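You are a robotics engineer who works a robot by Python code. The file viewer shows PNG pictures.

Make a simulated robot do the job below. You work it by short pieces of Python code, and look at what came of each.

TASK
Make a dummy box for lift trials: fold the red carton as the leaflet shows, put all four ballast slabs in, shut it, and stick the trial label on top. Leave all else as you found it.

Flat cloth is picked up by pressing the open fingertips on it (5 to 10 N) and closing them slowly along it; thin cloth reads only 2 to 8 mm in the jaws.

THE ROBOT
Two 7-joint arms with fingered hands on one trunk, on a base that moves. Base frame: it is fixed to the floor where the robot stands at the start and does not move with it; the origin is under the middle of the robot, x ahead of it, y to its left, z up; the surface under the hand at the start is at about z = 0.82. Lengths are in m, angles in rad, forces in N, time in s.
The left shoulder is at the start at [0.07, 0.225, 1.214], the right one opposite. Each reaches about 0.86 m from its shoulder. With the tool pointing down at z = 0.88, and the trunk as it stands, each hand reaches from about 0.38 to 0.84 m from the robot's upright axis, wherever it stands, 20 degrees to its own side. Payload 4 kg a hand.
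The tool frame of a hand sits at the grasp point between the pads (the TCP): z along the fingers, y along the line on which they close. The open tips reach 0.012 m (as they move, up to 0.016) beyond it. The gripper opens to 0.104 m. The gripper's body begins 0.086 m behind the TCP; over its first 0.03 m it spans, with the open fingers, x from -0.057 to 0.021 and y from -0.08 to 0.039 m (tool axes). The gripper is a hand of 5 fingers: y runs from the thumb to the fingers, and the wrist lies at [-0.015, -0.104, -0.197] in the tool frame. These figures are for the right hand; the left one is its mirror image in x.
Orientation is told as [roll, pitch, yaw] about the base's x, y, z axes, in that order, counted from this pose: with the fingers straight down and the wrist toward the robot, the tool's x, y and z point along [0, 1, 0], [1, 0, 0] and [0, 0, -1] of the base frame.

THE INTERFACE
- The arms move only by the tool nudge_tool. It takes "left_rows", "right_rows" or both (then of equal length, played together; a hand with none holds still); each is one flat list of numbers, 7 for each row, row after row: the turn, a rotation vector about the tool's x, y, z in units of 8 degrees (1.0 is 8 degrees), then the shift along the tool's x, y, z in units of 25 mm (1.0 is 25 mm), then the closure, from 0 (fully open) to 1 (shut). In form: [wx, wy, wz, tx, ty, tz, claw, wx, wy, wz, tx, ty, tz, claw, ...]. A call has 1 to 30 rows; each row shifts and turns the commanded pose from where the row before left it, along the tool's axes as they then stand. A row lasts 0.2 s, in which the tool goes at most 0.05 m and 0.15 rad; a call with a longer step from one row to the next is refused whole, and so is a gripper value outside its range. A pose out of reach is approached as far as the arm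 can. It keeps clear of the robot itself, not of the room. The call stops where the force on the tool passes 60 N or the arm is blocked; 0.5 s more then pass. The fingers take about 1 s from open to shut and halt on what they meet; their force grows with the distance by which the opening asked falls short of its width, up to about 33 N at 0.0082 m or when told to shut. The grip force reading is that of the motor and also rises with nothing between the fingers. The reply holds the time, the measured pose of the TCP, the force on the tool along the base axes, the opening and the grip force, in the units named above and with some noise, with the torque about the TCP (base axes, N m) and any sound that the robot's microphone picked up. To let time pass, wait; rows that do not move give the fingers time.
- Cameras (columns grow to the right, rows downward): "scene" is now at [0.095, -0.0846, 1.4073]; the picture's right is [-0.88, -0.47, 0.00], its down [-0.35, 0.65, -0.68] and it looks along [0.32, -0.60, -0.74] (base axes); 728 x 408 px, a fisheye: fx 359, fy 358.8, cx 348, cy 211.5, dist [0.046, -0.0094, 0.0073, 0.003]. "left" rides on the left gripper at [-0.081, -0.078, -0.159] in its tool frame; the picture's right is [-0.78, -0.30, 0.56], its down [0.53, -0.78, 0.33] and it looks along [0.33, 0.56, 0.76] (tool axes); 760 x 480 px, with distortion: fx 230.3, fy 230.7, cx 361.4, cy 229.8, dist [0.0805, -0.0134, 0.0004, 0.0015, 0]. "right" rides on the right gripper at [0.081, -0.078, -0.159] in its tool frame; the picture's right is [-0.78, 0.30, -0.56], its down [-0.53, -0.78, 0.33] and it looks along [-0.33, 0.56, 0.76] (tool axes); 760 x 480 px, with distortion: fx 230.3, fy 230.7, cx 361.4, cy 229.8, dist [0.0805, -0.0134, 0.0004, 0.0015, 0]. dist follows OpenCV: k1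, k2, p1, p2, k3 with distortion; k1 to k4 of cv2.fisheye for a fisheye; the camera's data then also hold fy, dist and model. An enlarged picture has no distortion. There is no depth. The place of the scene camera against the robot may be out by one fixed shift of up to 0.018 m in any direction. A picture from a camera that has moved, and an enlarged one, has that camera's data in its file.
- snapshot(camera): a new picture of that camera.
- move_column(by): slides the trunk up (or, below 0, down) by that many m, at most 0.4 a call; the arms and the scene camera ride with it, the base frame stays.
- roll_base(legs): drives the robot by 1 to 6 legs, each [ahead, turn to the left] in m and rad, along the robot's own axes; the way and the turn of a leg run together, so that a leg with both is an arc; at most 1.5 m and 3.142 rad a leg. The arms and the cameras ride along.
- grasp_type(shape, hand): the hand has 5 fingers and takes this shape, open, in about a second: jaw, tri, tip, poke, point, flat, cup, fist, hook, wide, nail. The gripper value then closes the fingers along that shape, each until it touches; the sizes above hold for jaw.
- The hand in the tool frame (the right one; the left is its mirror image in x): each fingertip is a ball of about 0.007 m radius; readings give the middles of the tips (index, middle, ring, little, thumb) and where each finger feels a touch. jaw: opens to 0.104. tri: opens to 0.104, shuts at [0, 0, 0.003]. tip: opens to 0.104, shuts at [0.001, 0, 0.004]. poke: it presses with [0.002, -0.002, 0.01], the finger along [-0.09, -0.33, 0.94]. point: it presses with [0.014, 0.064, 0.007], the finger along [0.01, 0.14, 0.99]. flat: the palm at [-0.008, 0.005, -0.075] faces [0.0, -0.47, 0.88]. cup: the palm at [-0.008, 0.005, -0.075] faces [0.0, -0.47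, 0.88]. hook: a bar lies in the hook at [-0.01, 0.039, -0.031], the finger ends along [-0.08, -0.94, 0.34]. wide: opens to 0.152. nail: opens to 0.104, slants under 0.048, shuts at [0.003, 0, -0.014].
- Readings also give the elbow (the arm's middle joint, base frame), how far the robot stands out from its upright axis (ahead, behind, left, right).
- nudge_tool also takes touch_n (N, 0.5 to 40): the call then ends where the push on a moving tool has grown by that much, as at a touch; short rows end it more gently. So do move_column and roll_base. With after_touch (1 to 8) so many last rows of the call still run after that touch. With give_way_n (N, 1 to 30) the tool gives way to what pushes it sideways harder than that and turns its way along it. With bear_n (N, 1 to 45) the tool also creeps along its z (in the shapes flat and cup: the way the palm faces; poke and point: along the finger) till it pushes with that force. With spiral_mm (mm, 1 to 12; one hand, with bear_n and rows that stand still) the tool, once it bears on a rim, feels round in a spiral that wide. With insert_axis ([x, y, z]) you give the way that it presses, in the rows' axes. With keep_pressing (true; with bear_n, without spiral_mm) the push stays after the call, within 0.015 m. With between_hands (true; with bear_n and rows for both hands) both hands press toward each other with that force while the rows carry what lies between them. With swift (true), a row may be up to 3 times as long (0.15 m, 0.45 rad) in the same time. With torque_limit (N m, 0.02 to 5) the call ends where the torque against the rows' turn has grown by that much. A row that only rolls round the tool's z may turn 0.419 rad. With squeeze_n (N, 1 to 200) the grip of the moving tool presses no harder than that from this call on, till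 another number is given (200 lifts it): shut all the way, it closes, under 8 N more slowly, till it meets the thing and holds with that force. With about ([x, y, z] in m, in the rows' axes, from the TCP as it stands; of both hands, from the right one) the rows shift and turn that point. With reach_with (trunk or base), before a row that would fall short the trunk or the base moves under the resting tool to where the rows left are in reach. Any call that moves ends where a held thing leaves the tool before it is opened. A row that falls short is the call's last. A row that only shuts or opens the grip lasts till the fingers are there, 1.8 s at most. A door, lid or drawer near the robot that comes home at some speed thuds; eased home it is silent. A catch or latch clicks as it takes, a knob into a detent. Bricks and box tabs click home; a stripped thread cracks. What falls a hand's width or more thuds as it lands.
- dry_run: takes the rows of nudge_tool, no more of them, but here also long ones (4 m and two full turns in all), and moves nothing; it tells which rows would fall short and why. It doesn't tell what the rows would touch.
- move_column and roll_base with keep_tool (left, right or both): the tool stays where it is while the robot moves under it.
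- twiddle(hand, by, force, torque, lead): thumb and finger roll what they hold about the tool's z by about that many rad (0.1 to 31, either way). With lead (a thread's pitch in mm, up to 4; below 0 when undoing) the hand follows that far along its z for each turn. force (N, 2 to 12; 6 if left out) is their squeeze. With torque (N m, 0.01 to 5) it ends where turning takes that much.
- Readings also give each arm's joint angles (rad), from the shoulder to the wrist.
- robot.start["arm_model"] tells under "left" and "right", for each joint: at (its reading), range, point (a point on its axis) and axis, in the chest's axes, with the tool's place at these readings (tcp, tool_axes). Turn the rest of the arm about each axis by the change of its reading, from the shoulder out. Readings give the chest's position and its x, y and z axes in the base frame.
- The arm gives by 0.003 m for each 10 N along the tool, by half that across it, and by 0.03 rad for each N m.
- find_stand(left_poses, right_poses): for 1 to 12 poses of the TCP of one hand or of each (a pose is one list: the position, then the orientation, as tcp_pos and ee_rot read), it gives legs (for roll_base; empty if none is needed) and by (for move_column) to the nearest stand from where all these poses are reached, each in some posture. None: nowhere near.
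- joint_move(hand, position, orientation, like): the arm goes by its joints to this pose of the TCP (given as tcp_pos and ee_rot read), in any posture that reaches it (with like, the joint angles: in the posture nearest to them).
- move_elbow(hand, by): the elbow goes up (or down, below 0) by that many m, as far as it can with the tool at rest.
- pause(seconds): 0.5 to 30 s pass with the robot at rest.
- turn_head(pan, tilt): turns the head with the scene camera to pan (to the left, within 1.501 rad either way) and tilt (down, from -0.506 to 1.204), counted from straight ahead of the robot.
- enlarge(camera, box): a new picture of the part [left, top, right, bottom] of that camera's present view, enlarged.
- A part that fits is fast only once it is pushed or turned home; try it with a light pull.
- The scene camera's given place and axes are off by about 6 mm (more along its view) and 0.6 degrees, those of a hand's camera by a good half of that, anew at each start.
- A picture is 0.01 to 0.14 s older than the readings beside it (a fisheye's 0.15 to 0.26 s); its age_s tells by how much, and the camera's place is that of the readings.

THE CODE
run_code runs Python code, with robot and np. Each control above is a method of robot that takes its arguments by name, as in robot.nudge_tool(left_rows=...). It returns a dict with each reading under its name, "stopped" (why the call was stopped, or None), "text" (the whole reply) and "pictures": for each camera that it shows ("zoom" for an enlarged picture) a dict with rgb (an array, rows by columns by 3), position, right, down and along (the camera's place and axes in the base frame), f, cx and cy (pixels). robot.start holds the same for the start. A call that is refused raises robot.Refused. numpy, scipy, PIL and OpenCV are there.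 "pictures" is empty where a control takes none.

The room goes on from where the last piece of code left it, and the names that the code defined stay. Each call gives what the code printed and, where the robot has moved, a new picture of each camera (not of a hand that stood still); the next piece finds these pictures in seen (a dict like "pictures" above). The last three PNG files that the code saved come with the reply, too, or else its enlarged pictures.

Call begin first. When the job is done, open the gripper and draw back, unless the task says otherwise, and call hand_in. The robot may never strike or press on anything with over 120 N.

Request:
begin()

```text
The code runs in /workdir/runs/start0.
time: 0.0
left_tcp_pos: [0.5682, -0.0981, 1.096]
left_ee_rot: [-0.001, -0.001, 0.0]
left_force: [0.4, 0.5, 0.6]
left_ft_torque: [0.0, -0.02, 0.01]
left_width: 0.1035
left_grip_force: 0.1
left_shape: jaw
left_fingertips: [[-0.0057, 0.0576, 0.0035], [0.0107, 0.0596, 0.0049], [0.0283, 0.0607, 0.0001], [0.0434, 0.0574, -0.0193], [0.0007, -0.0599, 0.0021]]
left_joint angles: [1.199, -0.183, -0.841, 1.445, 0.314, -1.936, 0.932]
left_elbow: [0.3747, 0.152, 1.1128]
right_tcp_pos: [0.4244, -0.4387, 1.0559]
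right_ee_rot: [0.0, -0.001, 0.0]
right_force: [-0.1, -0.2, 0.5]
right_ft_torque: [0.0, 0.01, 0.01]
right_width: 0.1035
right_grip_force: 0.1
right_shape: jaw
right_fingertips: [[0.0062, 0.0584, 0.0037], [-0.011, 0.059, 0.0038], [-0.0278, 0.059, -0.0001], [-0.0427, 0.0574, -0.0192], [-0.0009, -0.0588, 0.0024]]
right_joint angles: [-0.096, 2.559, -0.567, 2.147, 0.222, 0.091, 2.131]
right_elbow: [0.1124, -0.4146, 1.4801]
trunk travel left (down, up): [-0.709, 0.231]
robot x, y, heading: [0.0008, -0.0033, 0.002]
stands out: [0.644, 0.27, 0.308, 0.505]
chest position: [0.0014, -0.0018, 1.2139]
chest axes: [[1.0, 0.0, -0.0002], [0.0, 1.0, 0.0002], [0.0002, -0.0002, 1.0]]
head pan, tilt: [-1.084, 0.827]
at 0 s; pictures: scene, right, left
```

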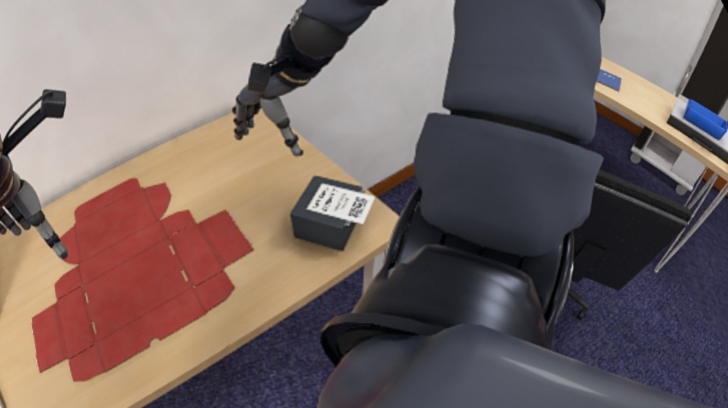

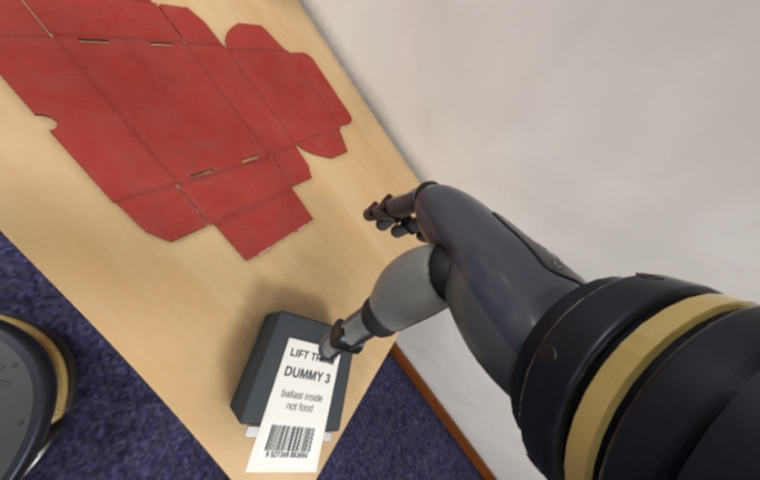

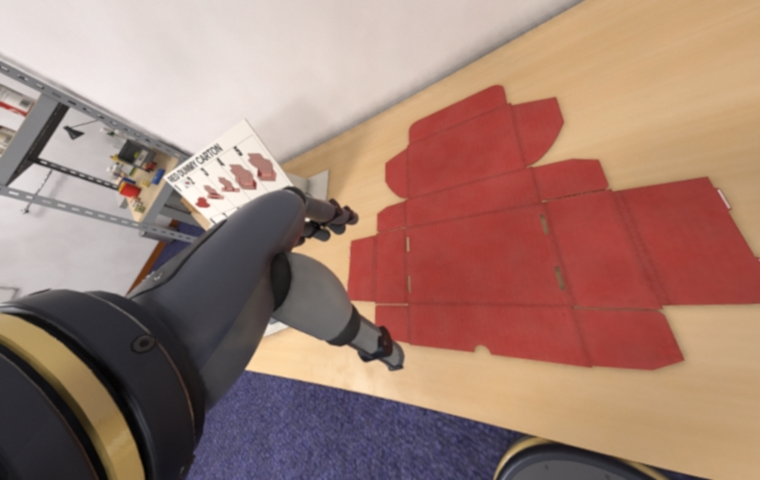

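```python
import time
print(robot.start.keys())
print(robot.start["arm_model"])
r=robot.turn_head(pan=0.2,tilt=0.75)
print(r['text'])
print({k:v for k,v in r['pictures']['scene'].items() if k!='rgb'} if r['pictures'] else None)
```

```text
dict_keys(['stopped', 'text', 'time', 'left_tcp_pos', 'left_ee_rot', 'left_force', 'left_ft_torque', 'left_width', 'left_grip_force', 'left_shape', 'left_fingertips', 'left_joint angles', 'left_elbow', 'right_tcp_pos', 'right_ee_rot', 'right_force', 'right_ft_torque', 'right_width', 'right_grip_force', 'right_shape', 'right_fingertips', 'right_joint angles', 'right_elbow', 'trunk travel left (down, up)', 'robot x, y, heading', 'stands out', 'chest position', 'chest axes', 'head pan, tilt', 'pictures', 'arm_model'])
{'left': {'at': [1.19869, -0.18326, -0.84125, 1.44548, 0.31346, -1.93627, 0.93235], 'range': [[-1.15192, 2.96706], [-0.40143, 2.56563], [-2.56563, 2.56563], [0.03491, 2.51327], [-2.86234, 2.86234], [-2.00713, 2.00713], [-3.00197, 3.00197]], 'point': [[0.0698, 0.1552, 0.0], [0.0698, 0.2252, 0.0], [0.1605, 0.2072, -0.0353], [0.3744, 0.1504, -0.1045], [0.415, 0.0742, -0.0517], [0.4634, -0.0838, 0.0791], [0.4965, -0.0838, 0.0352]], 'axis': [[0.0, -1.0, 0.0002], [0.3635, 0.0002, 0.9316], [-0.916, 0.1823, 0.3574], [-0.3841, -0.6555, -0.6502], [-0.2293, 0.7499, -0.6205], [-0.6412, -0.596, -0.4833], [-0.602, 0.0001, 0.7985]], 'slides': [False, False, False, False, False, False, False], 'tcp': [0.5679, -0.0989, -0.1181], 'tool_axes': [[0.0, 1.0, -0.0002], [1.0, 0.0, 0.0002], [0.0002, -0.0002, -1.0]]}, 'right': {'at': [-0.09529, 2.55795, -0.56741, 2.14641, 0.22218, 0.09006, 2.13017], 'range': [[-1.15192, 2.96706], [-0.40143, 2.56563], [-2.56563, 2.56563], [0.03491, 2.51327], [-2.86234, 2.86234], [-2.00713, 2.00713], [-3.00197, 3.00197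]], 'point': [[0.0698, -0.1548, 0.0001], [0.0698, -0.2248, 0.0001], [0.0776, -0.2793, 0.0824], [0.1122, -0.4155, 0.2668], [0.1856, -0.4372, 0.2006], [0.32, -0.4533, 0.039], [0.3531, -0.4533, -0.0049]], 'axis': [[0.0, -1.0, 0.0002], [-0.9955, 0.0, 0.095], [0.0793, -0.5509, 0.8308], [0.5791, 0.7038, 0.4114], [0.6375, -0.0764, -0.7667], [0.6768, 0.531, 0.5099], [0.6018, -0.0003, -0.7986]], 'slides': [False, False, False, False, False, False, False], 'tcp': [0.4244, -0.4384, -0.1583], 'tool_axes': [[-0.0001, 1.0, -0.0004], [1.0, 0.0001, 0.0], [0.0, -0.0004, -1.0]]}}
time: 1.9
left_tcp_pos: [0.5682, -0.0981, 1.0961]
left_ee_rot: [-0.001, -0.001, 0.0]
left_force: [-0.6, -0.6, 0.6]
left_ft_torque: [0.0, -0.02, 0.05]
left_width: 0.1035
left_grip_force: 0.0
left_shape: jaw
left_fingertips: [[-0.0057, 0.0576, 0.0035], [0.0107, 0.0596, 0.0049], [0.0283, 0.0607, 0.0001], [0.0434, 0.0574, -0.0193], [0.0007, -0.0599, 0.0021]]
left_joint angles: [1.199, -0.183, -0.841, 1.445, 0.314, -1.936, 0.932]
left_elbow: [0.3747, 0.152, 1.1128]
right_tcp_pos: [0.4244, -0.4387, 1.0559]
right_ee_rot: [0.0, -0.001, 0.0]
right_force: [0.8, -0.1, -0.7]
right_ft_torque: [-0.03, -0.01, -0.02]
right_width: 0.1035
right_grip_force: 0.1
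right_shape: jaw
right_fingertips: [[0.0062, 0.0584, 0.0037], [-0.011, 0.059, 0.0038], [-0.0278, 0.059, -0.0001], [-0.0427, 0.0574, -0.0192], [-0.0009, -0.0588, 0.0024]]
right_joint angles: [-0.096, 2.559, -0.567, 2.147, 0.222, 0.091, 2.131]
right_elbow: [0.1124, -0.4146, 1.4801]
trunk travel left (down, up): [-0.709, 0.231]
robot x, y, heading: [0.0008, -0.0033, 0.002]
stands out: [0.644, 0.27, 0.308, 0.505]
chest position: [0.0014, -0.0018, 1.2139]
chest axes: [[1.0, 0.0, -0.0001], [0.0, 1.0, 0.0002], [0.0001, -0.0002, 1.0]]
head pan, tilt: [0.202, 0.75]
None
at 2 s; pictures: scene
```

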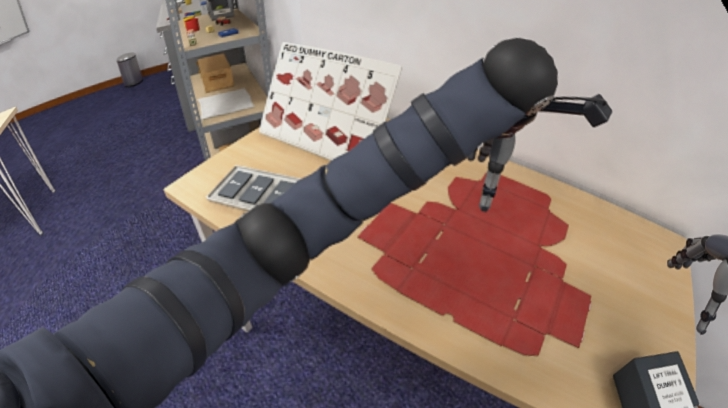

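```python
import cv2, json
from scipy.spatial.transform import Rotation as Rot, Slerp
from PIL import Image
R0=np.array([[0,1,0],[1,0,0],[0,0,-1.]]).T
def rpy2R(r): return Rot.from_euler('xyz',r).as_matrix()@R0
def R2rpy(R): return Rot.from_matrix(R@R0.T).as_euler('xyz')
np.set_printoptions(precision=4,suppress=True,linewidth=160)
print({k:v for k,v in seen['scene'].items() if k!='rgb'})
z=robot.enlarge(camera='scene',box=[250,30,420,170])
print({k:v for k,v in z['pictures']['zoom'].items() if k!='rgb'}, z['pictures']['zoom']['rgb'].shape)
print({k:v for k,v in robot.start['pictures']['left'].items() if k!='rgb'})
```

```text
{'position': array([0.1485, 0.0199, 1.4149]), 'right': array([ 0.2006, -0.9797, -0.0002]), 'down': array([-0.6684, -0.1367, -0.7311]), 'along': array([ 0.7162,  0.1468, -0.6823]), 'f': 359.0, 'cx': 348.0, 'cy': 211.5, 'fy': 358.8, 'dist': array([ 0.046 , -0.0094,  0.0073,  0.003 ]), 'model': 'fisheye', 'age_s': 0.182}
{'position': array([0.1485, 0.0199, 1.4149]), 'right': array([ 0.2006, -0.9797, -0.0002]), 'down': array([-0.6684, -0.1367, -0.7311]), 'along': array([ 0.7162,  0.1468, -0.6823]), 'f': 1396.3, 'cx': 421.6, 'cy': 836.1, 'age_s': 0.182} (728, 728, 3)
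{'position': array([ 0.4898, -0.1821,  1.2547]), 'right': array([-0.2962, -0.7754, -0.5576]), 'down': array([-0.7764,  0.5355, -0.3322]), 'along': array([ 0.5563,  0.3346, -0.7607]), 'f': 230.3, 'cx': 361.4, 'cy': 229.8, 'fy': 230.7, 'dist': array([ 0.0805, -0.0134,  0.0004,  0.0015,  0.    ]), 'model': 'radial', 'age_s': 0.022}
at 2 s; pictures: 004_zoom.png
```

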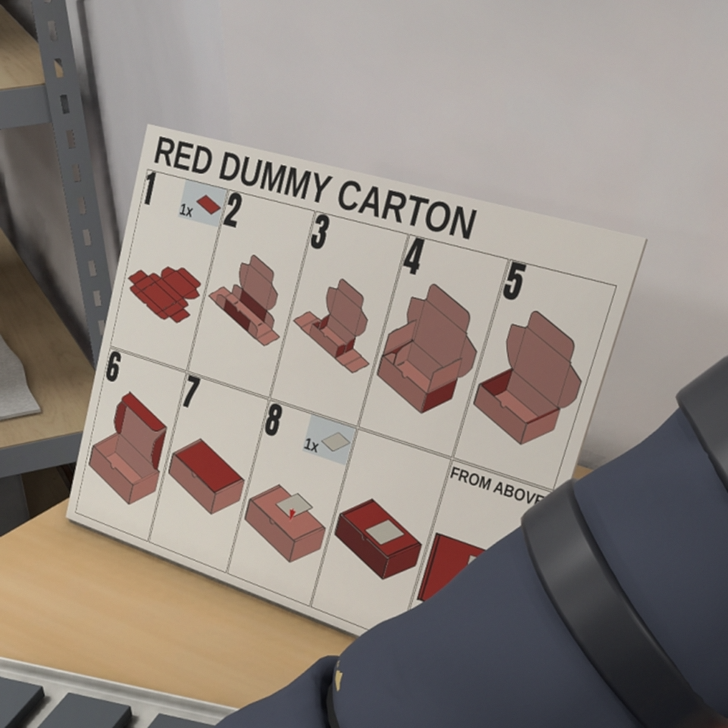

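```python
S={'last':robot.start}
def upd(r):
    S['last']=r; return r
def pose(h):
    r=S['last']; return np.array(r[h+'_tcp_pos']), rpy2R(r[h+'_ee_rot'])
def brief(r=None):
    r=r or S['last']
    print('t',r['time'],'stopped:',r['stopped'])
    for h in ('left','right'):
        print(' ',h,r[h+'_tcp_pos'],r[h+'_ee_rot'],'F',r[h+'_force'],'w',r[h+'_width'],'g',r[h+'_grip_force'],r[h+'_shape'])
    known=[k for k in r.keys()]
    for l in r['text'].split('\n'):
        k=l.split(':')[0]
        if k not in robot.start: print('  >>',l)
def mkrows(p0,Ra,p1,Rb,claw,step=0.03,rstep=0.12,n=None):
    ang=np.linalg.norm(Rot.from_matrix(Ra.T@Rb).as_rotvec())
    if n is None: n=max(1,int(np.ceil(np.linalg.norm(p1-p0)/step-1e-9)),int(np.ceil(ang/rstep-1e-9)))
    rv=Rot.from_matrix(Ra.T@Rb).as_rotvec()/n
    rows=[];R=Ra.copy()
    for i in range(n):
        d=R.T@((p1-p0)/n)
        rows.append(list(rv/np.radians(8))+list(d/0.025)+[claw])
        R=R@Rot.from_rotvec(rv).as_matrix()
    return rows
def flat(rows): return [float(x) for r in rows for x in r]
upd(robot.pause(seconds=0.5))
p,R=pose('left')
rows=mkrows(p,R,np.array([0.45,0.42,1.15]),rpy2R([0,0,0.3]),0,step=0.04)
print(robot.dry_run(left_rows=flat(rows))['text'])
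```

```text
every row is in reach
left fingertips at the last pose, as now bent (base frame): [[0.507, 0.43, 1.148], [0.503, 0.447, 1.147], [0.499, 0.464, 1.151], [0.492, 0.477, 1.17], [0.394, 0.402, 1.149]]
at 2 s; pictures: scene
```

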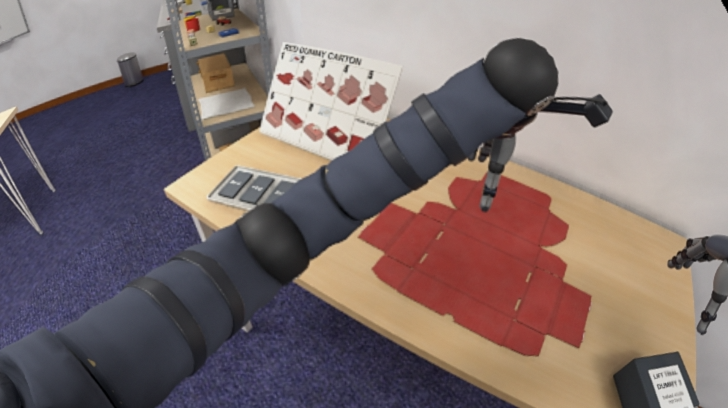

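```python
r=upd(robot.nudge_tool(left_rows=flat(rows))); brief(); print(r['left_joint angles'],r['left_elbow'])
```

```text
t 5.7 stopped: None
  left [0.4506, 0.418, 1.151] [-0.003, -0.001, 0.3] F [-0.2, 0.1, 0.0] w 0.1037 g 0.1 jaw
  right [0.4249, -0.4391, 1.0554] [0.0, -0.001, 0.0] F [-0.2, -0.3, -0.1] w 0.1035 g 0.2 jaw
  >> left joints allow a turn about the tool's z of: [2.269, -0.698]
[1.503, 1.517, -1.037, 2.098, 1.312, -1.55, 0.831] [0.1043, 0.5564, 1.2212]
at 6 s; pictures: scene, left
```

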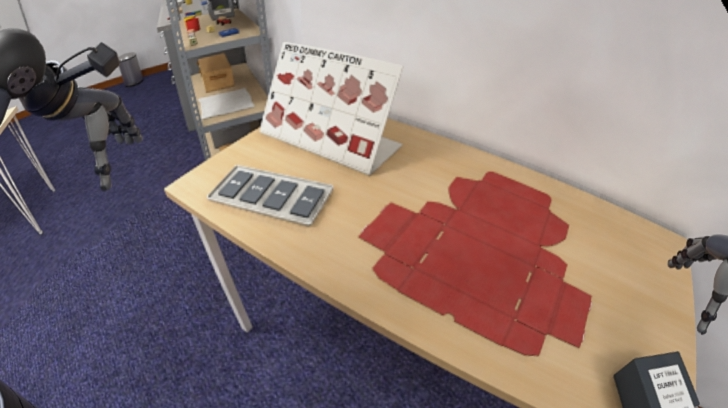

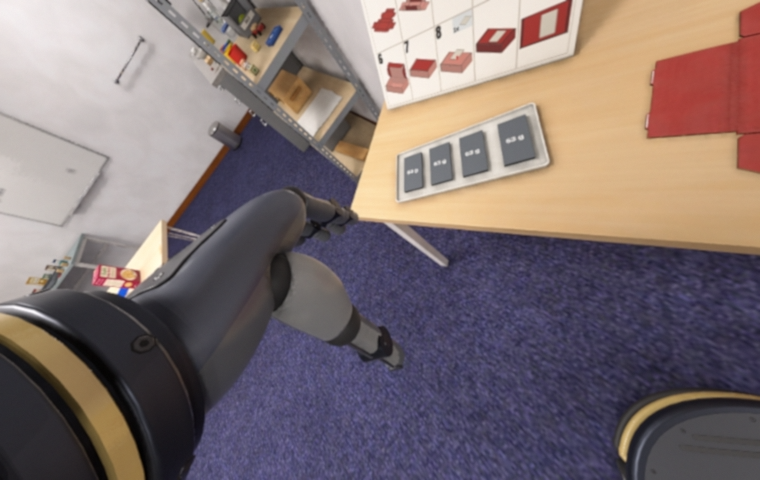

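```python
def zoom(cam,box,name=None):
    z=robot.enlarge(camera=cam,box=[int(b) for b in box])['pictures']['zoom']
    if name: Image.fromarray(z['rgb']).save(name)
    return z
z=zoom('scene',[265,45,335,115])
z=zoom('scene',[325,55,400,125])
z=zoom('scene',[310,105,385,180])
```

```text
at 6 s; pictures: 010_zoom.png, 011_zoom.png, 012_zoom.png
```

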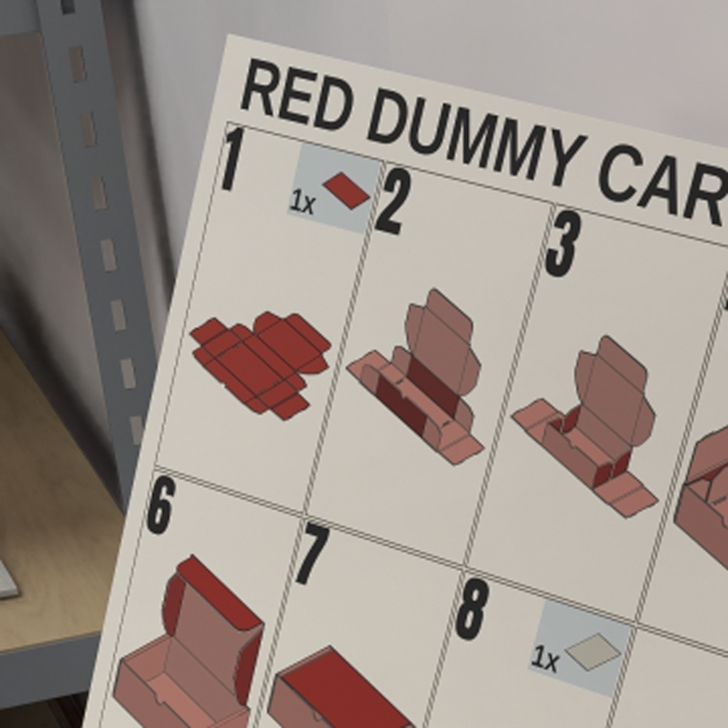

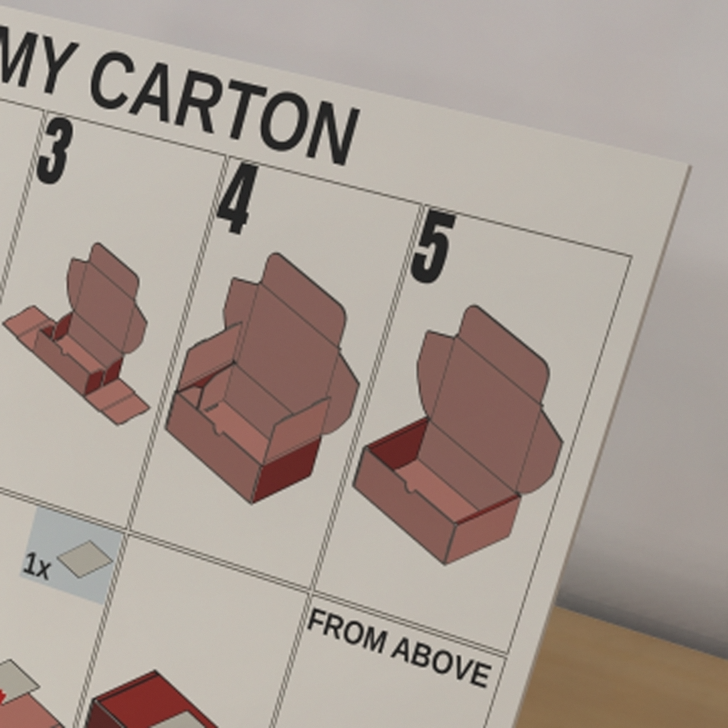

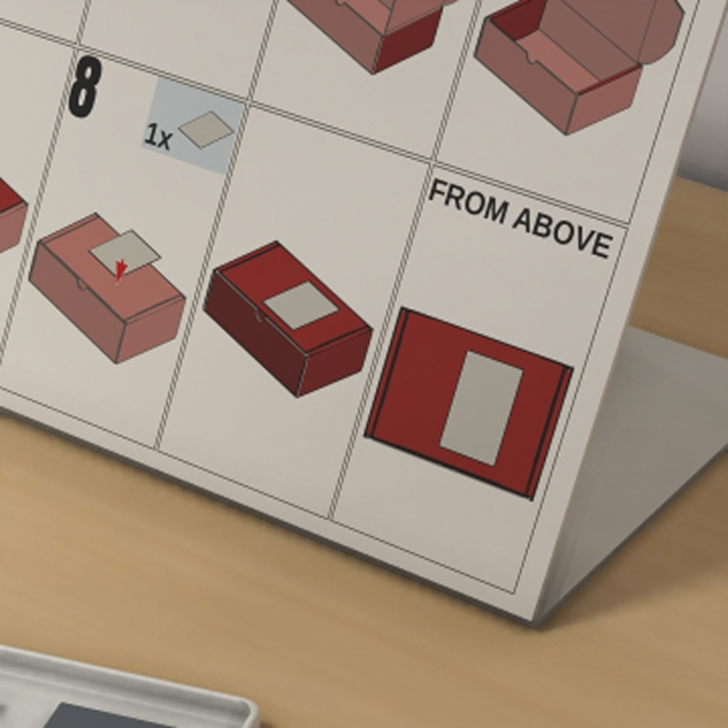

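```python
z=zoom('scene',[255,85,330,160])
z=zoom('scene',[200,130,345,250])
zc=zoom('scene',[350,140,610,380])
```

```text
at 6 s; pictures: 013_zoom.png, 014_zoom.png, 015_zoom.png
```

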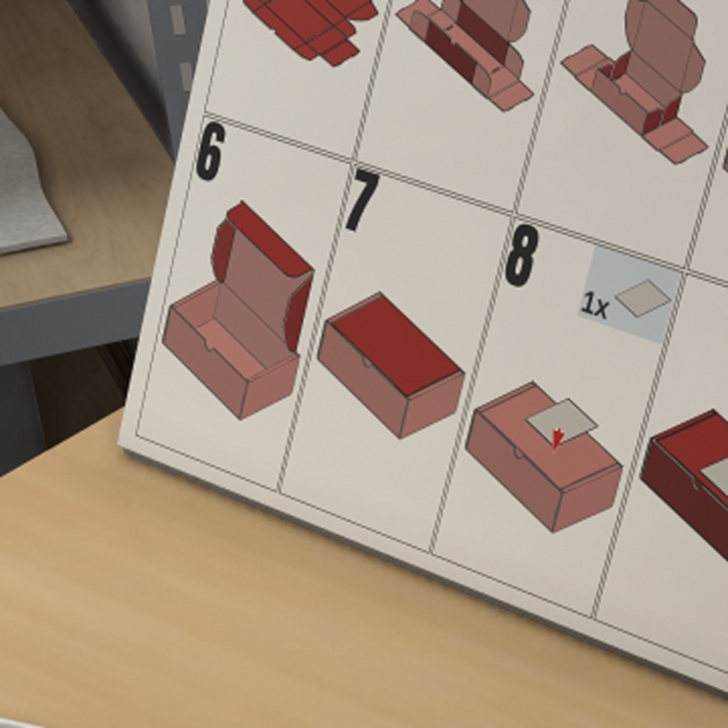

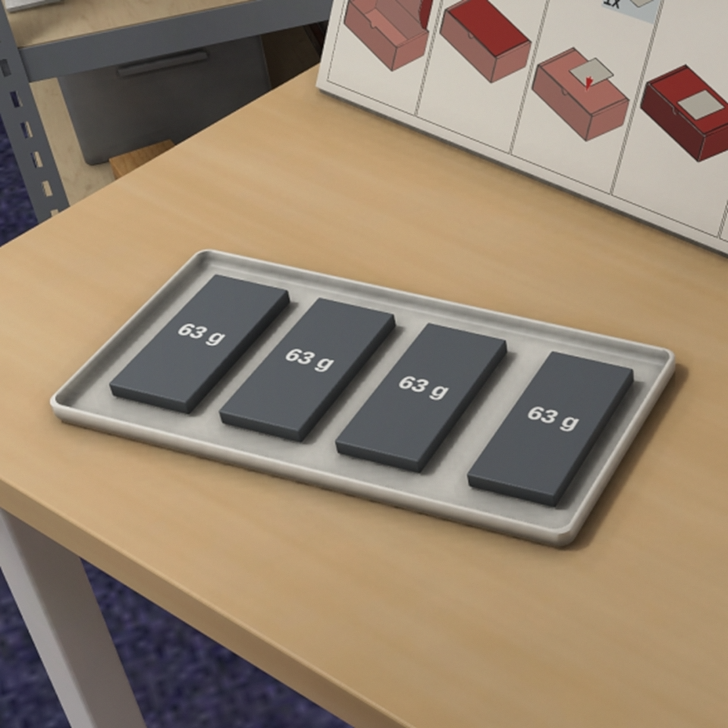

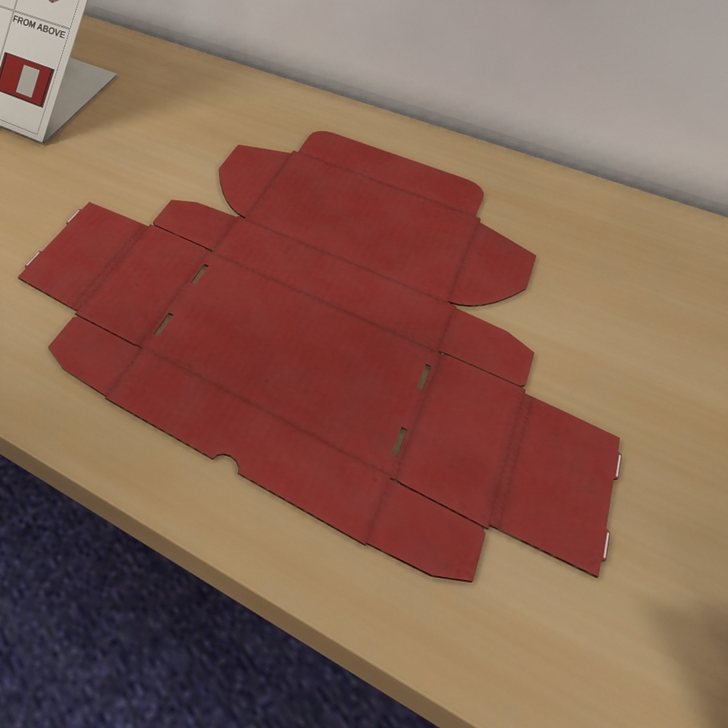

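```python
def camR(c): return np.array([c['right'],c['down'],c['along']])
def proj(c,P):
    P=np.asarray(P,float); sh=P.shape[:-1]; X=(P.reshape(-1,3)-c['position'])@camR(c).T
    f=c['f'];fy=c.get('fy',f);m=c.get('model')
    if m=='fisheye':
        r=np.hypot(X[:,0],X[:,1]); th=np.arctan2(r,X[:,2]);k=c['dist']
        td=th*(1+k[0]*th**2+k[1]*th**4+k[2]*th**6+k[3]*th**8)
        x=X[:,0]/np.maximum(r,1e-9)*td;y=X[:,1]/np.maximum(r,1e-9)*td
    else:
        zz=np.where(X[:,2]>1e-3,X[:,2],np.nan)
        x=X[:,0]/zz;y=X[:,1]/zz
        if m=='radial':
            k1,k2,p1,p2,k3=c['dist'];r2=x*x+y*y;q=1+k1*r2+k2*r2**2+k3*r2**3
            q=np.where(r2<5.5,q,np.nan)
            x,y=x*q+2*p1*x*y+p2*(r2+2*x*x),y*q+p1*(r2+2*y*y)+2*p2*x*y
    return np.stack([x*f+c['cx'],y*fy+c['cy']],-1).reshape(sh+(2,))
def ray(c,uv):
    f=c['f'];fy=c.get('fy',f);m=c.get('model')
    x=(uv[0]-c['cx'])/f;y=(uv[1]-c['cy'])/fy
    if m=='fisheye':
        td=np.hypot(x,y);th=td;k=c['dist']
        for _ in range(30): th=td/(1+k[0]*th**2+k[1]*th**4+k[2]*th**6+k[3]*th**8)
        d=np.array([x/max(td,1e-9)*np.sin(th),y/max(td,1e-9)*np.sin(th),np.cos(th)])
    elif m=='radial':
        k1,k2,p1,p2,k3=c['dist'];xd,yd=x,y
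        for _ in range(50):
            r2=x*x+y*y;q=1+k1*r2+k2*r2**2+k3*r2**3
            x,y=(xd-(2*p1*x*y+p2*(r2+2*x*x)))/q,(yd-(p1*(r2+2*y*y)+2*p2*x*y))/q
        d=np.array([x,y,1])
    else: d=np.array([x,y,1])
    d=camR(c).T@d; return d/np.linalg.norm(d)
def onz(c,uv,z):
    d=ray(c,uv);return c['position']+d*(z-c['position'][2])/d[2]
def tri(obs):
    A=np.zeros((3,3));b=np.zeros(3)
    for c,uv in obs:
        d=ray(c,uv);M=np.eye(3)-np.outer(d,d);A+=M;b+=M@c['position']
    p=np.linalg.solve(A,b)
    return p,[float(np.linalg.norm(np.cross(p-c['position'],ray(c,uv)))) for c,uv in obs]
def topmap(c,x0,x1,y0,y1,z,res=0.001,grid=0.05):
    xs=np.arange(x1,x0,-res);ys=np.arange(y1,y0,-res)
    X,Y=np.meshgrid(xs,ys,indexing='ij')
    uv=np.nan_to_num(proj(c,np.stack([X,Y,np.full_like(X,z)],-1)),nan=-10).astype(np.float32)
    im=cv2.remap(c['rgb'],uv[...,0],uv[...,1],cv2.INTER_CUBIC)
    if grid:
        for g in np.arange(np.ceil(x0/grid)*grid,x1,grid):
            i=int(round((x1-g)/res));cv2.line(im,(0,i),(12,i),(0,0,255),1);cv2.putText(im,'%.2f'%g,(14,i+4),0,0.35,(0,0,255),1)
        for g in np.arange(np.ceil(y0/grid)*grid,y1,grid):
            j=int(round((y1-g)/res));cv2.line(im,(j,0),(j,12),(0,0,255),1);cv2.putText(im,'%.2f'%g,(j-14,24),0,0.35,(0,0,255),1)
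    return im
def save(im,n): Image.fromarray(im).save(n)
save(topmap(seen['scene'],0.1,1.2,-0.8,0.7,0.82,res=0.0015,grid=0.1),'top.png')
# triangulate a few carton points from start views
L0=robot.start['pictures']['left'];Rr0=robot.start['pictures']['right']
print(tri([(zc,(472,581)),(L0,(683,359)),(Rr0,(170,241))]))
print(tri([(zc,(535,256)),(L0,(556,97)),(Rr0,(347,151))]))
print(tri([(zc,(619,437)),(L0,(708,177)),(Rr0,(313,218))]))
print(tri([(zc,(239,145)),(Rr0,(262,26))]))
```

```text
(array([ 0.4389, -0.2745,  0.8409]), [0.008958942659713982, 0.00263738196007243, 0.006602914736968123])
(array([ 0.7994, -0.4145,  0.8365]), [0.011836602233805935, 0.005510371866545537, 0.006493502237684814])
(array([ 0.5822, -0.4162,  0.8457]), [0.010155939120344366, 0.0031400159148686946, 0.007474133006412957])
(array([ 0.9524, -0.1195,  0.8254]), [0.006292572524426476, 0.006292572524426362])
at 6 s; pictures: top.png
```

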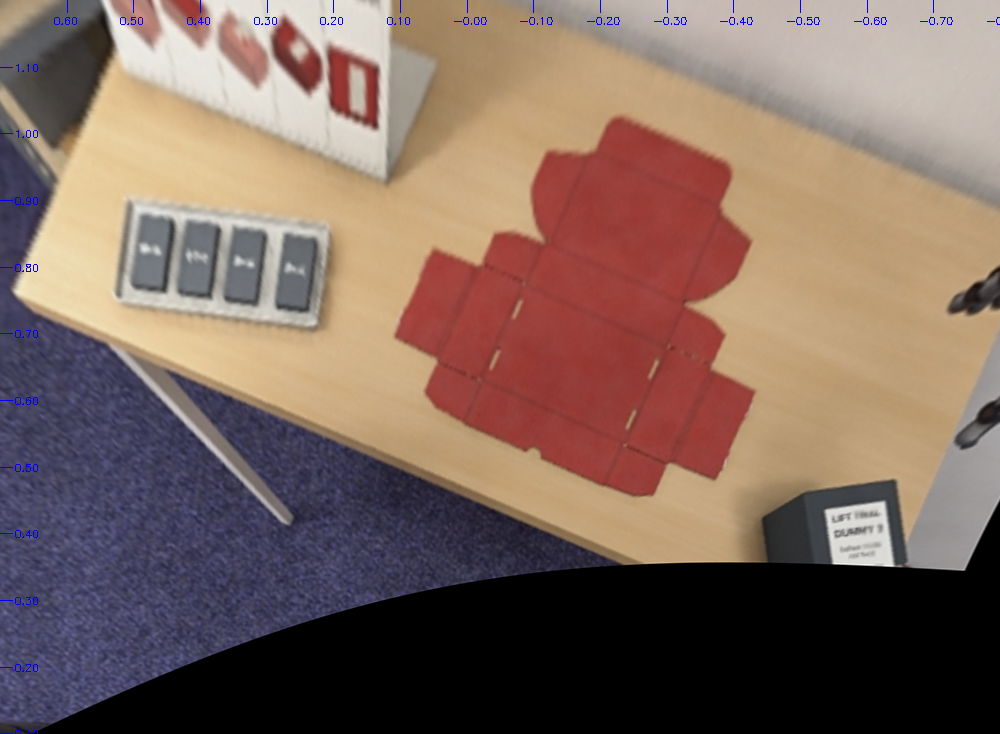

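```python
r=upd(robot.roll_base(legs=[[0,0.437],[0.13,0],[0,-0.847]])); brief(); print(r['robot x, y, heading'],r['stands out'])
r=upd(robot.turn_head(pan=0.0,tilt=0.85))
```

```text
t 10.9 stopped: None
  left [0.6981, 0.2602, 1.1496] [-0.002, 0.0, -0.107] F [-0.6, 0.3, -0.3] w 0.1037 g 0.0 jaw
  right [0.3336, -0.5165, 1.0561] [0.0, -0.001, -0.408] F [-0.1, 0.1, -0.6] w 0.1037 g 0.1 jaw
[0.1163, 0.0584, -0.413] [0.523, 0.27, 0.621, 0.505]
at 12 s; pictures: scene, right, left
```

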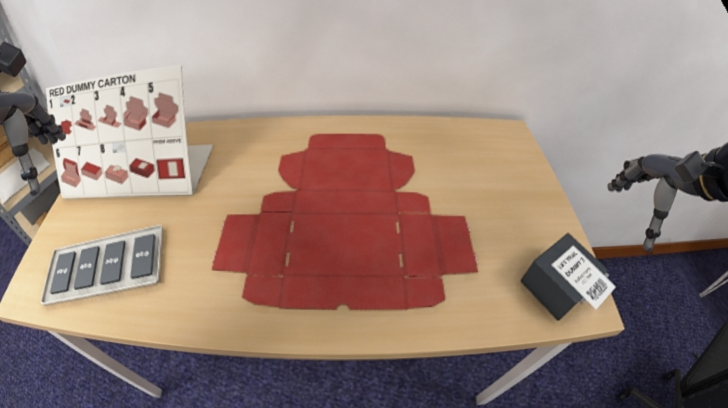

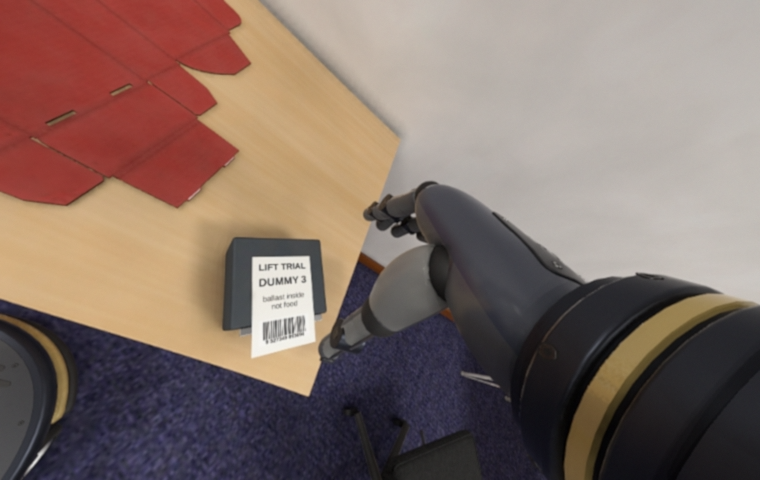

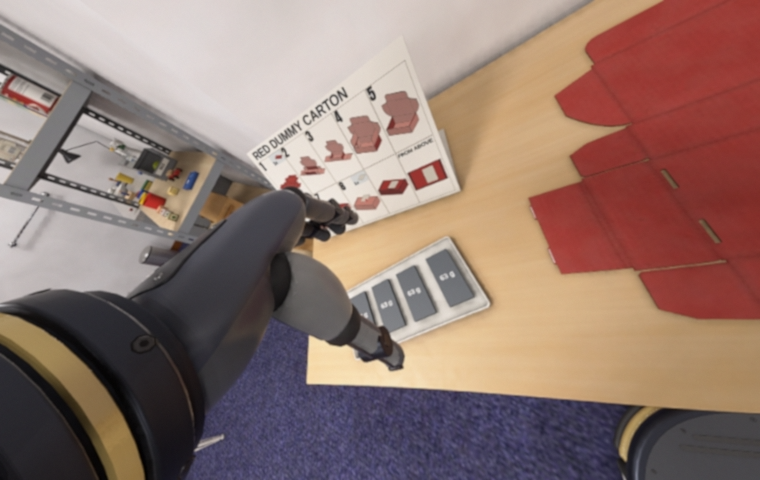

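```python
WO=np.array([0.1163,0.0584,0]);WY=-0.413;WR=Rot.from_euler('z',WY).as_matrix()
def b2w(p): return (np.asarray(p,float)-WO)@WR
def w2b(p): return np.asarray(p,float)@WR.T+WO
def camW(c):
    d=dict(c); d['position']=b2w(c['position'])
    for k in('right','down','along'): d[k]=WR.T@np.asarray(c[k])
    return d
def pose(h,r=None):
    r=r or S['last']; return b2w(r[h+'_tcp_pos']), WR.T@rpy2R(r[h+'_ee_rot'])
def force(h,r=None):
    r=r or S['last']; return WR.T@np.array(r[h+'_force'])
def tips(h,r=None):
    r=r or S['last']; p,R=pose(h,r); return p+np.array(r[h+'_fingertips'])@R.T
def brief(r=None,hs=('left','right')):
    r=r or S['last']
    print('t',r['time'],'stopped:',r['stopped'])
    for h in hs:
        p,R=pose(h,r)
        print(' ',h,p,'rpy',np.degrees(R2rpy(R)).round(1),'F',force(h,r).round(1),'w',r[h+'_width'],'g',r[h+'_grip_force'],r[h+'_shape'])
    for l in r['text'].split('\n'):
        k=l.split(':')[0]
        if k not in robot.start and 'joints allow' not in k and 'pictures' not in l: print('  >>',l)
def zoom(cam,box,name=None):
    z=camW(robot.enlarge(camera=cam,box=[int(b) for b in box])['pictures']['zoom'])
    if name: Image.fromarray(z['rgb']).save(name)
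    return z
def snap(cam): return camW(robot.snapshot(camera=cam)['pictures'][cam])
Z1=zoom('scene',[200,70,490,360])
Z2=zoom('scene',[500,215,630,335])
save(Z2['rgb'],'z2.png')
save(topmap(Z1,0.35,0.95,-0.3,0.3,0.823,res=0.0006,grid=0.05),'top.png')
brief()
```

```text
t 12.0 stopped: None
  left [0.4517 0.4188 1.1495] rpy [-0.1  0.  17.5] F [ 0.4 -0.9  0.1] w 0.1037 g 0.0 jaw
  right [ 0.4299 -0.439   1.0562] rpy [-0.  -0.1  0.3] F [ 0.1 -0.3  0.3] w 0.1037 g 0.0 jaw
at 12 s; pictures: z2.png, top.png
```

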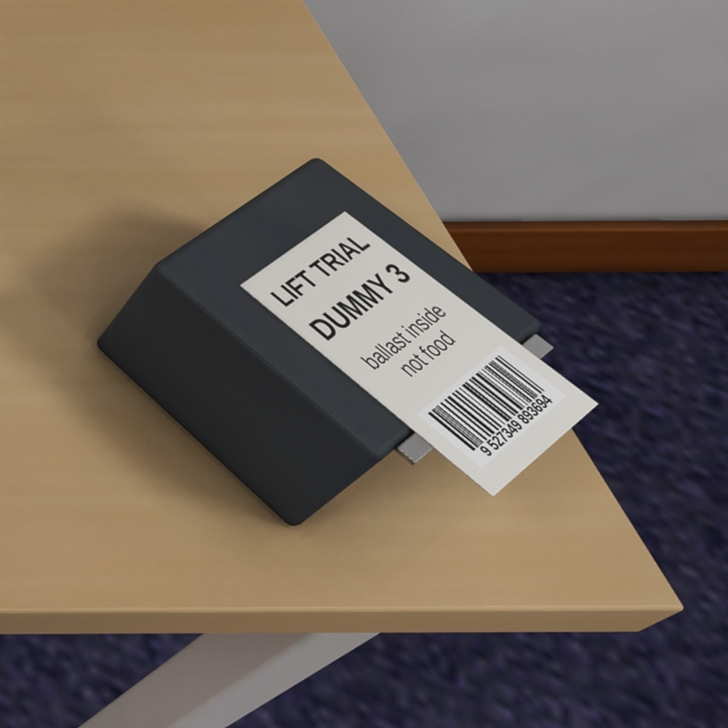

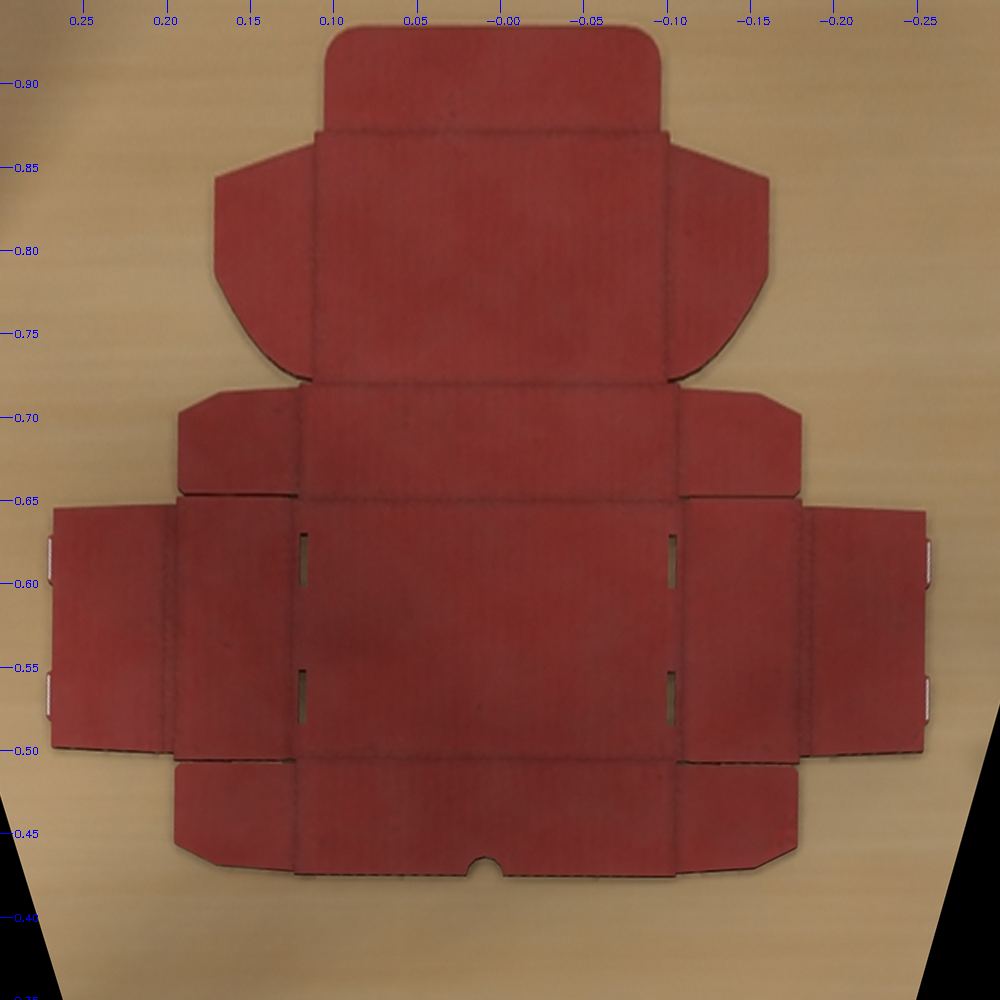

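```python
def D(*a): return rpy2R(np.radians(a))
CL={'left':0,'right':0}
def pathrows(h,wps,claw=None,step=0.03,rstep=0.12,start=None):
    p,R=start or pose(h); rows=[]; c=CL[h] if claw is None else claw
    for w in wps:
        p1=p if w[0] is None else np.array(w[0],float); R1=R if len(w)<2 or w[1] is None else w[1]
        if len(w)>2 and w[2] is not None: c=w[2]
        n=w[3] if len(w)>3 else None
        rows+=mkrows(p,R,p1,R1,c,step,rstep,n); p,R=p1,R1
    return rows
def play(rowsd,quiet=False,**kw):
    n=max(len(v) for v in rowsd.values())
    for h,v in rowsd.items():
        while len(v)<n: v.append([0]*6+[v[-1][6]])
    for i in range(0,n,30):
        r=upd(robot.nudge_tool(**{h+'_rows':flat(v[i:i+30]) for h,v in rowsd.items()},**kw))
        for h,v in rowsd.items(): CL[h]=v[min(i+29,n-1)][6]
        if r['stopped']: break
    if not quiet: brief(r,tuple(rowsd.keys()))
    return r
def go(h,p=None,R=None,claw=None,step=0.03,rstep=0.12,n=None,quiet=False,**kw):
    return play({h:pathrows(h,[(p,R,claw,n)],None,step,rstep)},quiet,**kw)
def gop(h,wps,step=0.03,rstep=0.12,quiet=False,**kw):
    return play({h:pathrows(h,wps,None,step,rstep)},quiet,**kw)
def rel(h,d,**kw): return go(h,pose(h)[0]+np.array(d),**kw)
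def dry(h,wps,step=0.2,rstep=0.5):
    t=robot.dry_run(**{h+'_rows':flat(pathrows(h,wps,None,step,rstep))})['text']; print(t); 
print(onz(Z2,(100,345),0.82),onz(Z2,(293,524),0.82))
gop('right',[([0.66,-0.30,1.03],D(0,0,0),0.8),([0.66,-0.30,0.88],)])
r=rel('right',[0,0,-0.07],step=0.004,touch_n=2)
print(tips('right'))
r=upd(robot.pause(seconds=0.5)); brief(); print(tips('right'))
```

```text
[ 0.4764 -0.3428  0.82  ] [ 0.3848 -0.3997  0.82  ]
t 13.3 stopped: None
  right [ 0.49   -0.4038  1.0474] rpy [0.6 0.2 0.5] F [-0.2  0.5  0.3] w 0.0291 g 0.1 jaw
  >> right hand out of reach, approached as far as the arm can: row 3 (row 3: joint 2, 7 at its end (1 is at the shoulder); short by 0.01 m and 0.017 rad)
t 17.4 stopped: None
  right [ 0.4903 -0.4042  0.9783] rpy [0.6 0.2 0.5] F [-0.2  0.5 -0.2] w 0.0201 g 0.0 jaw
[[ 0.5077 -0.3982  0.9743]
 [ 0.5071 -0.4149  0.974 ]
 [ 0.5089 -0.431   0.9777]
 [ 0.5108 -0.4472  0.9896]
 [ 0.4711 -0.4035  0.9759]]
t 17.9 stopped: None
  left [0.4523 0.4197 1.1497] rpy [-0.1  0.  17.5] F [-0.1 -0.6  0.5] w 0.1037 g 0.0 jaw
  right [ 0.4906 -0.404   0.9786] rpy [0.6 0.1 0.5] F [ 0.1  0.8 -0.4] w 0.0201 g 0.1 jaw
  >> left_mean force: [-0.07, 0.5, -0.13]
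  >> right_mean force: [0.2, 0.05, -0.18]
[[ 0.508  -0.398   0.9746]
 [ 0.5075 -0.4147  0.9744]
 [ 0.5092 -0.4307  0.978 ]
 [ 0.5111 -0.4469  0.9899]
 [ 0.4715 -0.4033  0.9761]]
at 18 s; pictures: scene, right
```

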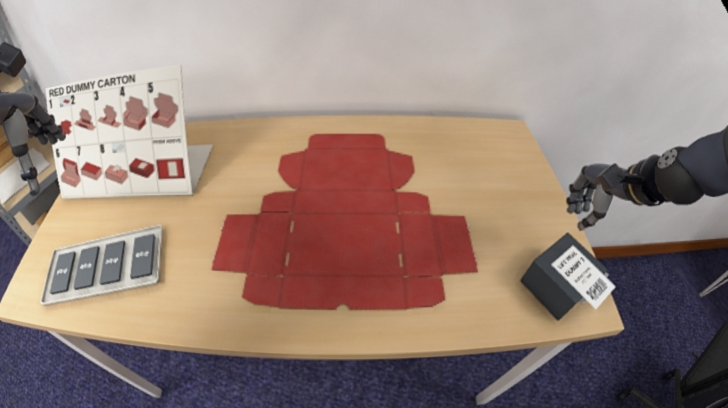

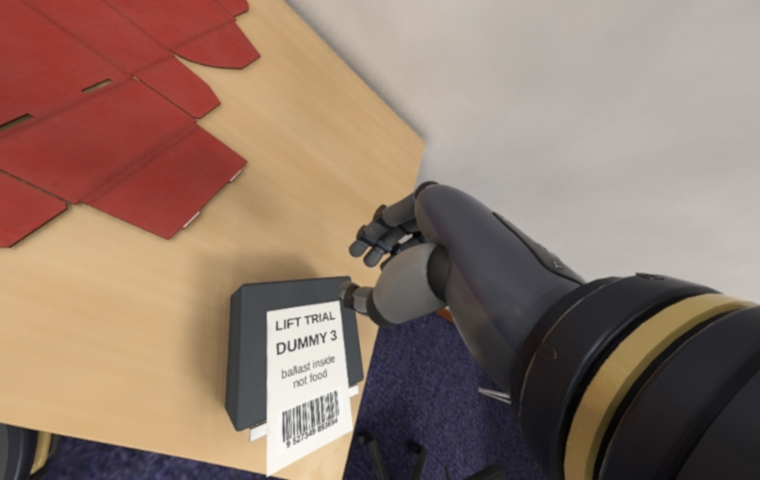

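```python
from scipy.optimize import least_squares
AM=robot.start['arm_model']
def fkc(h,q,full=False):
    m=AM[h];R=np.eye(3);t=np.zeros(3);pts=[]
    for i in range(7):
        a=np.array(m['axis'][i]);a=a/np.linalg.norm(a);pt=np.array(m['point'][i])
        pts.append(R@pt+t)
        Ri=Rot.from_rotvec(a*(q[i]-m['at'][i])).as_matrix()
        t=t+R@(pt-Ri@pt);R=R@Ri
    p=R@np.array(m['tcp'])+t;Rt=R@np.array(m['tool_axes']).T
    return (p,Rt,pts) if full else (p,Rt)
def chest(r=None):
    r=r or S['last'];return b2w(r['chest position']),WR.T@np.array(r['chest axes']).T
def fk(h,q,ch=None):
    c,C=ch or chest();p,R,pts=fkc(h,q,True);return c+C@p,C@R,[c+C@x for x in pts]
def ik(h,p,R,q0=None,ch=None,margin=0.12,w=0.003):
    rng=np.array(AM[h]['range']);lo=rng[:,0]+margin;hi=rng[:,1]-margin
    q0=np.clip(np.array(S['last'][h+'_joint angles'] if q0 is None else q0,float),lo+1e-3,hi-1e-3)
    ch=ch or chest()
    def f(q):
        pp,RR,_=fk(h,q,ch);return np.r_[pp-p,0.2*Rot.from_matrix(RR@R.T).as_rotvec(),w*(q-q0)]
    s=least_squares(f,q0,bounds=(lo,hi));e=f(s.x);return s.x,np.linalg.norm(e[:3]),np.linalg.norm(e[3:6])/0.2
for h in('left','right'):
    q=S['last'][h+'_joint angles'];p,R,pts=fk(h,q);print(q,p,pose(h)[0],pts[3],b2w(S['last'][h+'_elbow']))
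rng=np.random.default_rng(0)
for k in range(8):
    rr=np.array(AM['right']['range']);q,e1,e2=ik('right',np.array([0.55,-0.30,1.05]),D(0,0,0),rng.uniform(rr[:,0],rr[:,1]),w=0.0005)
    print(q.round(2),round(e1,4),round(e2,4),fk('right',q)[2][3])
```

```text
[1.501, 1.517, -1.033, 2.1, 1.311, -1.552, 0.833] [0.4516 0.4187 1.1501] [0.4523 0.4197 1.1497] [0.1063 0.5525 1.2213] [0.1073 0.549  1.2222]
[-0.485, 2.477, -0.284, 2.033, -0.066, -0.112, 2.498] [ 0.4911 -0.404   0.9783] [ 0.4906 -0.404   0.9786] [ 0.2114 -0.4335  1.4314] [ 0.2119 -0.4332  1.4295]
[ 2.23  1.11 -2.45  1.6  -0.85  0.65  2.88] 0.041 0.4983 [ 0.2104 -0.5153  1.2982]
[ 2.36 -0.28  2.45  1.93 -1.41 -0.83 -1.63] 0.0173 0.0962 [ 0.3105 -0.146   1.4303]
[ 2.36 -0.28  2.45  1.93 -1.4  -0.83 -1.63] 0.0173 0.0962 [ 0.3105 -0.146   1.4303]
[-0.47  2.45 -0.03  1.93 -0.38  0.09  2.88] 0.0179 0.2465 [ 0.2077 -0.4376  1.4298]
[ 0.59  0.19  0.31  2.   -2.74  1.89  2.88] 0.0223 0.2328 [ 0.2697 -0.2952  0.9562]
[-0.89  2.05  0.85  1.99 -1.88  0.94 -2.15] 0.0 0.0 [ 0.2126 -0.5114  1.3074]
[ 1.16  1.12 -0.96  1.99 -2.09  1.39 -2.36] 0.0 0.0 [ 0.2247 -0.5159  1.1616]
[ 2.    1.16 -1.98  1.99 -1.93  1.06 -2.2 ] 0.0 0.0 [ 0.2139 -0.5207  1.2687]
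at 18 s; pictures: none, as the robot has not moved
```

```python
for seed in ([1.2,1.1,-1.0,2.0,1.3,-1.5,0.8],[1.2,1.1,-1.0,2.0,-1.3,1.5,0.8],[0.8,0.8,-0.5,2.0,1.0,-1.5,0.8],[0.3,1.5,0,2.0,1.0,-1.0,0.8]):
  for P in ([0.55,-0.30,1.05],[0.55,-0.1,0.88],[0.75,-0.1,0.88]):
    q,e1,e2=ik('right',np.array(P),D(0,0,0),seed,w=0.0005)
    print(q.round(2),round(e1,4),round(e2,4),fk('right',q)[2][3])
```

```text
[ 1.2   1.13 -1.    1.99  1.06 -1.38  0.79] 0.0 0.0 [ 0.2239 -0.5171  1.1667]
[ 0.99  0.6  -1.28  1.88  0.5  -1.41  1.22] 0.0 0.0 [ 0.3139 -0.3959  1.0619]
[ 1.23  0.22 -1.31  0.86  0.77 -0.98  0.77] 0.0 0.0 [ 0.3834 -0.2784  1.1094]
[-0.53  2.45  0.22  1.99  1.42 -0.47  1.16] 0.0 0.0001 [ 0.2204 -0.4337  1.4253]
[ 1.    0.6  -1.3   1.88  0.51 -1.4   1.23] 0.0 0.0 [ 0.3157 -0.3969  1.066 ]
[ 1.01  0.08 -0.69  0.86  0.32 -1.13  0.5 ] 0.0 0.0 [ 0.3623 -0.2399  1.0523]
[ 0.86  0.95 -0.53  1.99  0.91 -1.59  0.65] 0.0 0.0 [ 0.2371 -0.4889  1.0963]
[ 0.72  0.49 -0.94  1.88  0.34 -1.52  0.97] 0.0 0.0 [ 0.2807 -0.3654  0.9963]
[ 1.09  0.15 -0.93  0.86  0.5  -1.08  0.61] 0.0 0.0 [ 0.3706 -0.2593  1.0713]
[ 0.84  0.94 -0.51  1.99  0.9  -1.61  0.63] 0.0 0.0 [ 0.2381 -0.4863  1.0922]
[ 0.65  0.44 -0.85  1.88  0.29 -1.55  0.89] 0.0 0.0 [ 0.2704 -0.352   0.9792]
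[ 1.04  0.11 -0.79  0.86  0.39 -1.11  0.55] 0.0 0.0 [ 0.3655 -0.2482  1.0592]
at 18 s; pictures: none, as the robot has not moved
```

```python
class Short(Exception): pass
def play(rowsd,quiet=False,allow=False,**kw):
    n=max(len(v) for v in rowsd.values())
    for h,v in rowsd.items():
        while len(v)<n: v.append([0]*6+[v[-1][6]])
    for i in range(0,n,30):
        r=upd(robot.nudge_tool(**{h+'_rows':flat(v[i:i+30]) for h,v in rowsd.items()},**kw))
        for h,v in rowsd.items(): CL[h]=v[min(i+29,n-1)][6]
        bad=('out of reach' in r['text']) or (r['stopped'] and 'touch_n' not in kw)
        if r['stopped'] or bad: break
    if not quiet or bad: brief(r,tuple(rowsd.keys()))
    if bad and not allow: raise Short()
    return r
def jm(h,p,R,like=None):
    kw={} if like is None else {'like':[float(x) for x in like]}
    r=upd(robot.joint_move(hand=h,position=[float(x) for x in w2b(p)],orientation=[float(x) for x in R2rpy(WR@R)],**kw)); brief(r,(h,)); print(r[h+'_joint angles']); return r
rel('right',[0,0,0.1])
jm('right',[0.55,-0.30,1.10],D(0,0,0),[1.2,1.13,-1.,1.99,1.06,-1.38,0.79])
```

```text
t 19.8 stopped: None
  right [ 0.4902 -0.4062  1.0776] rpy [1.1 0.1 0.9] F [0.1 0.7 0.9] w 0.0201 g 0.1 jaw
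t 24.3 stopped: None
  right [ 0.5505 -0.3007  1.0985] rpy [-0.2 -0.1  0.1] F [ 0.5 -0.4 -0.3] w 0.0201 g 0.1 jaw
[1.276, 1.091, -0.927, 1.953, 1.124, -1.508, 0.744]
at 24 s; pictures: scene, right
```

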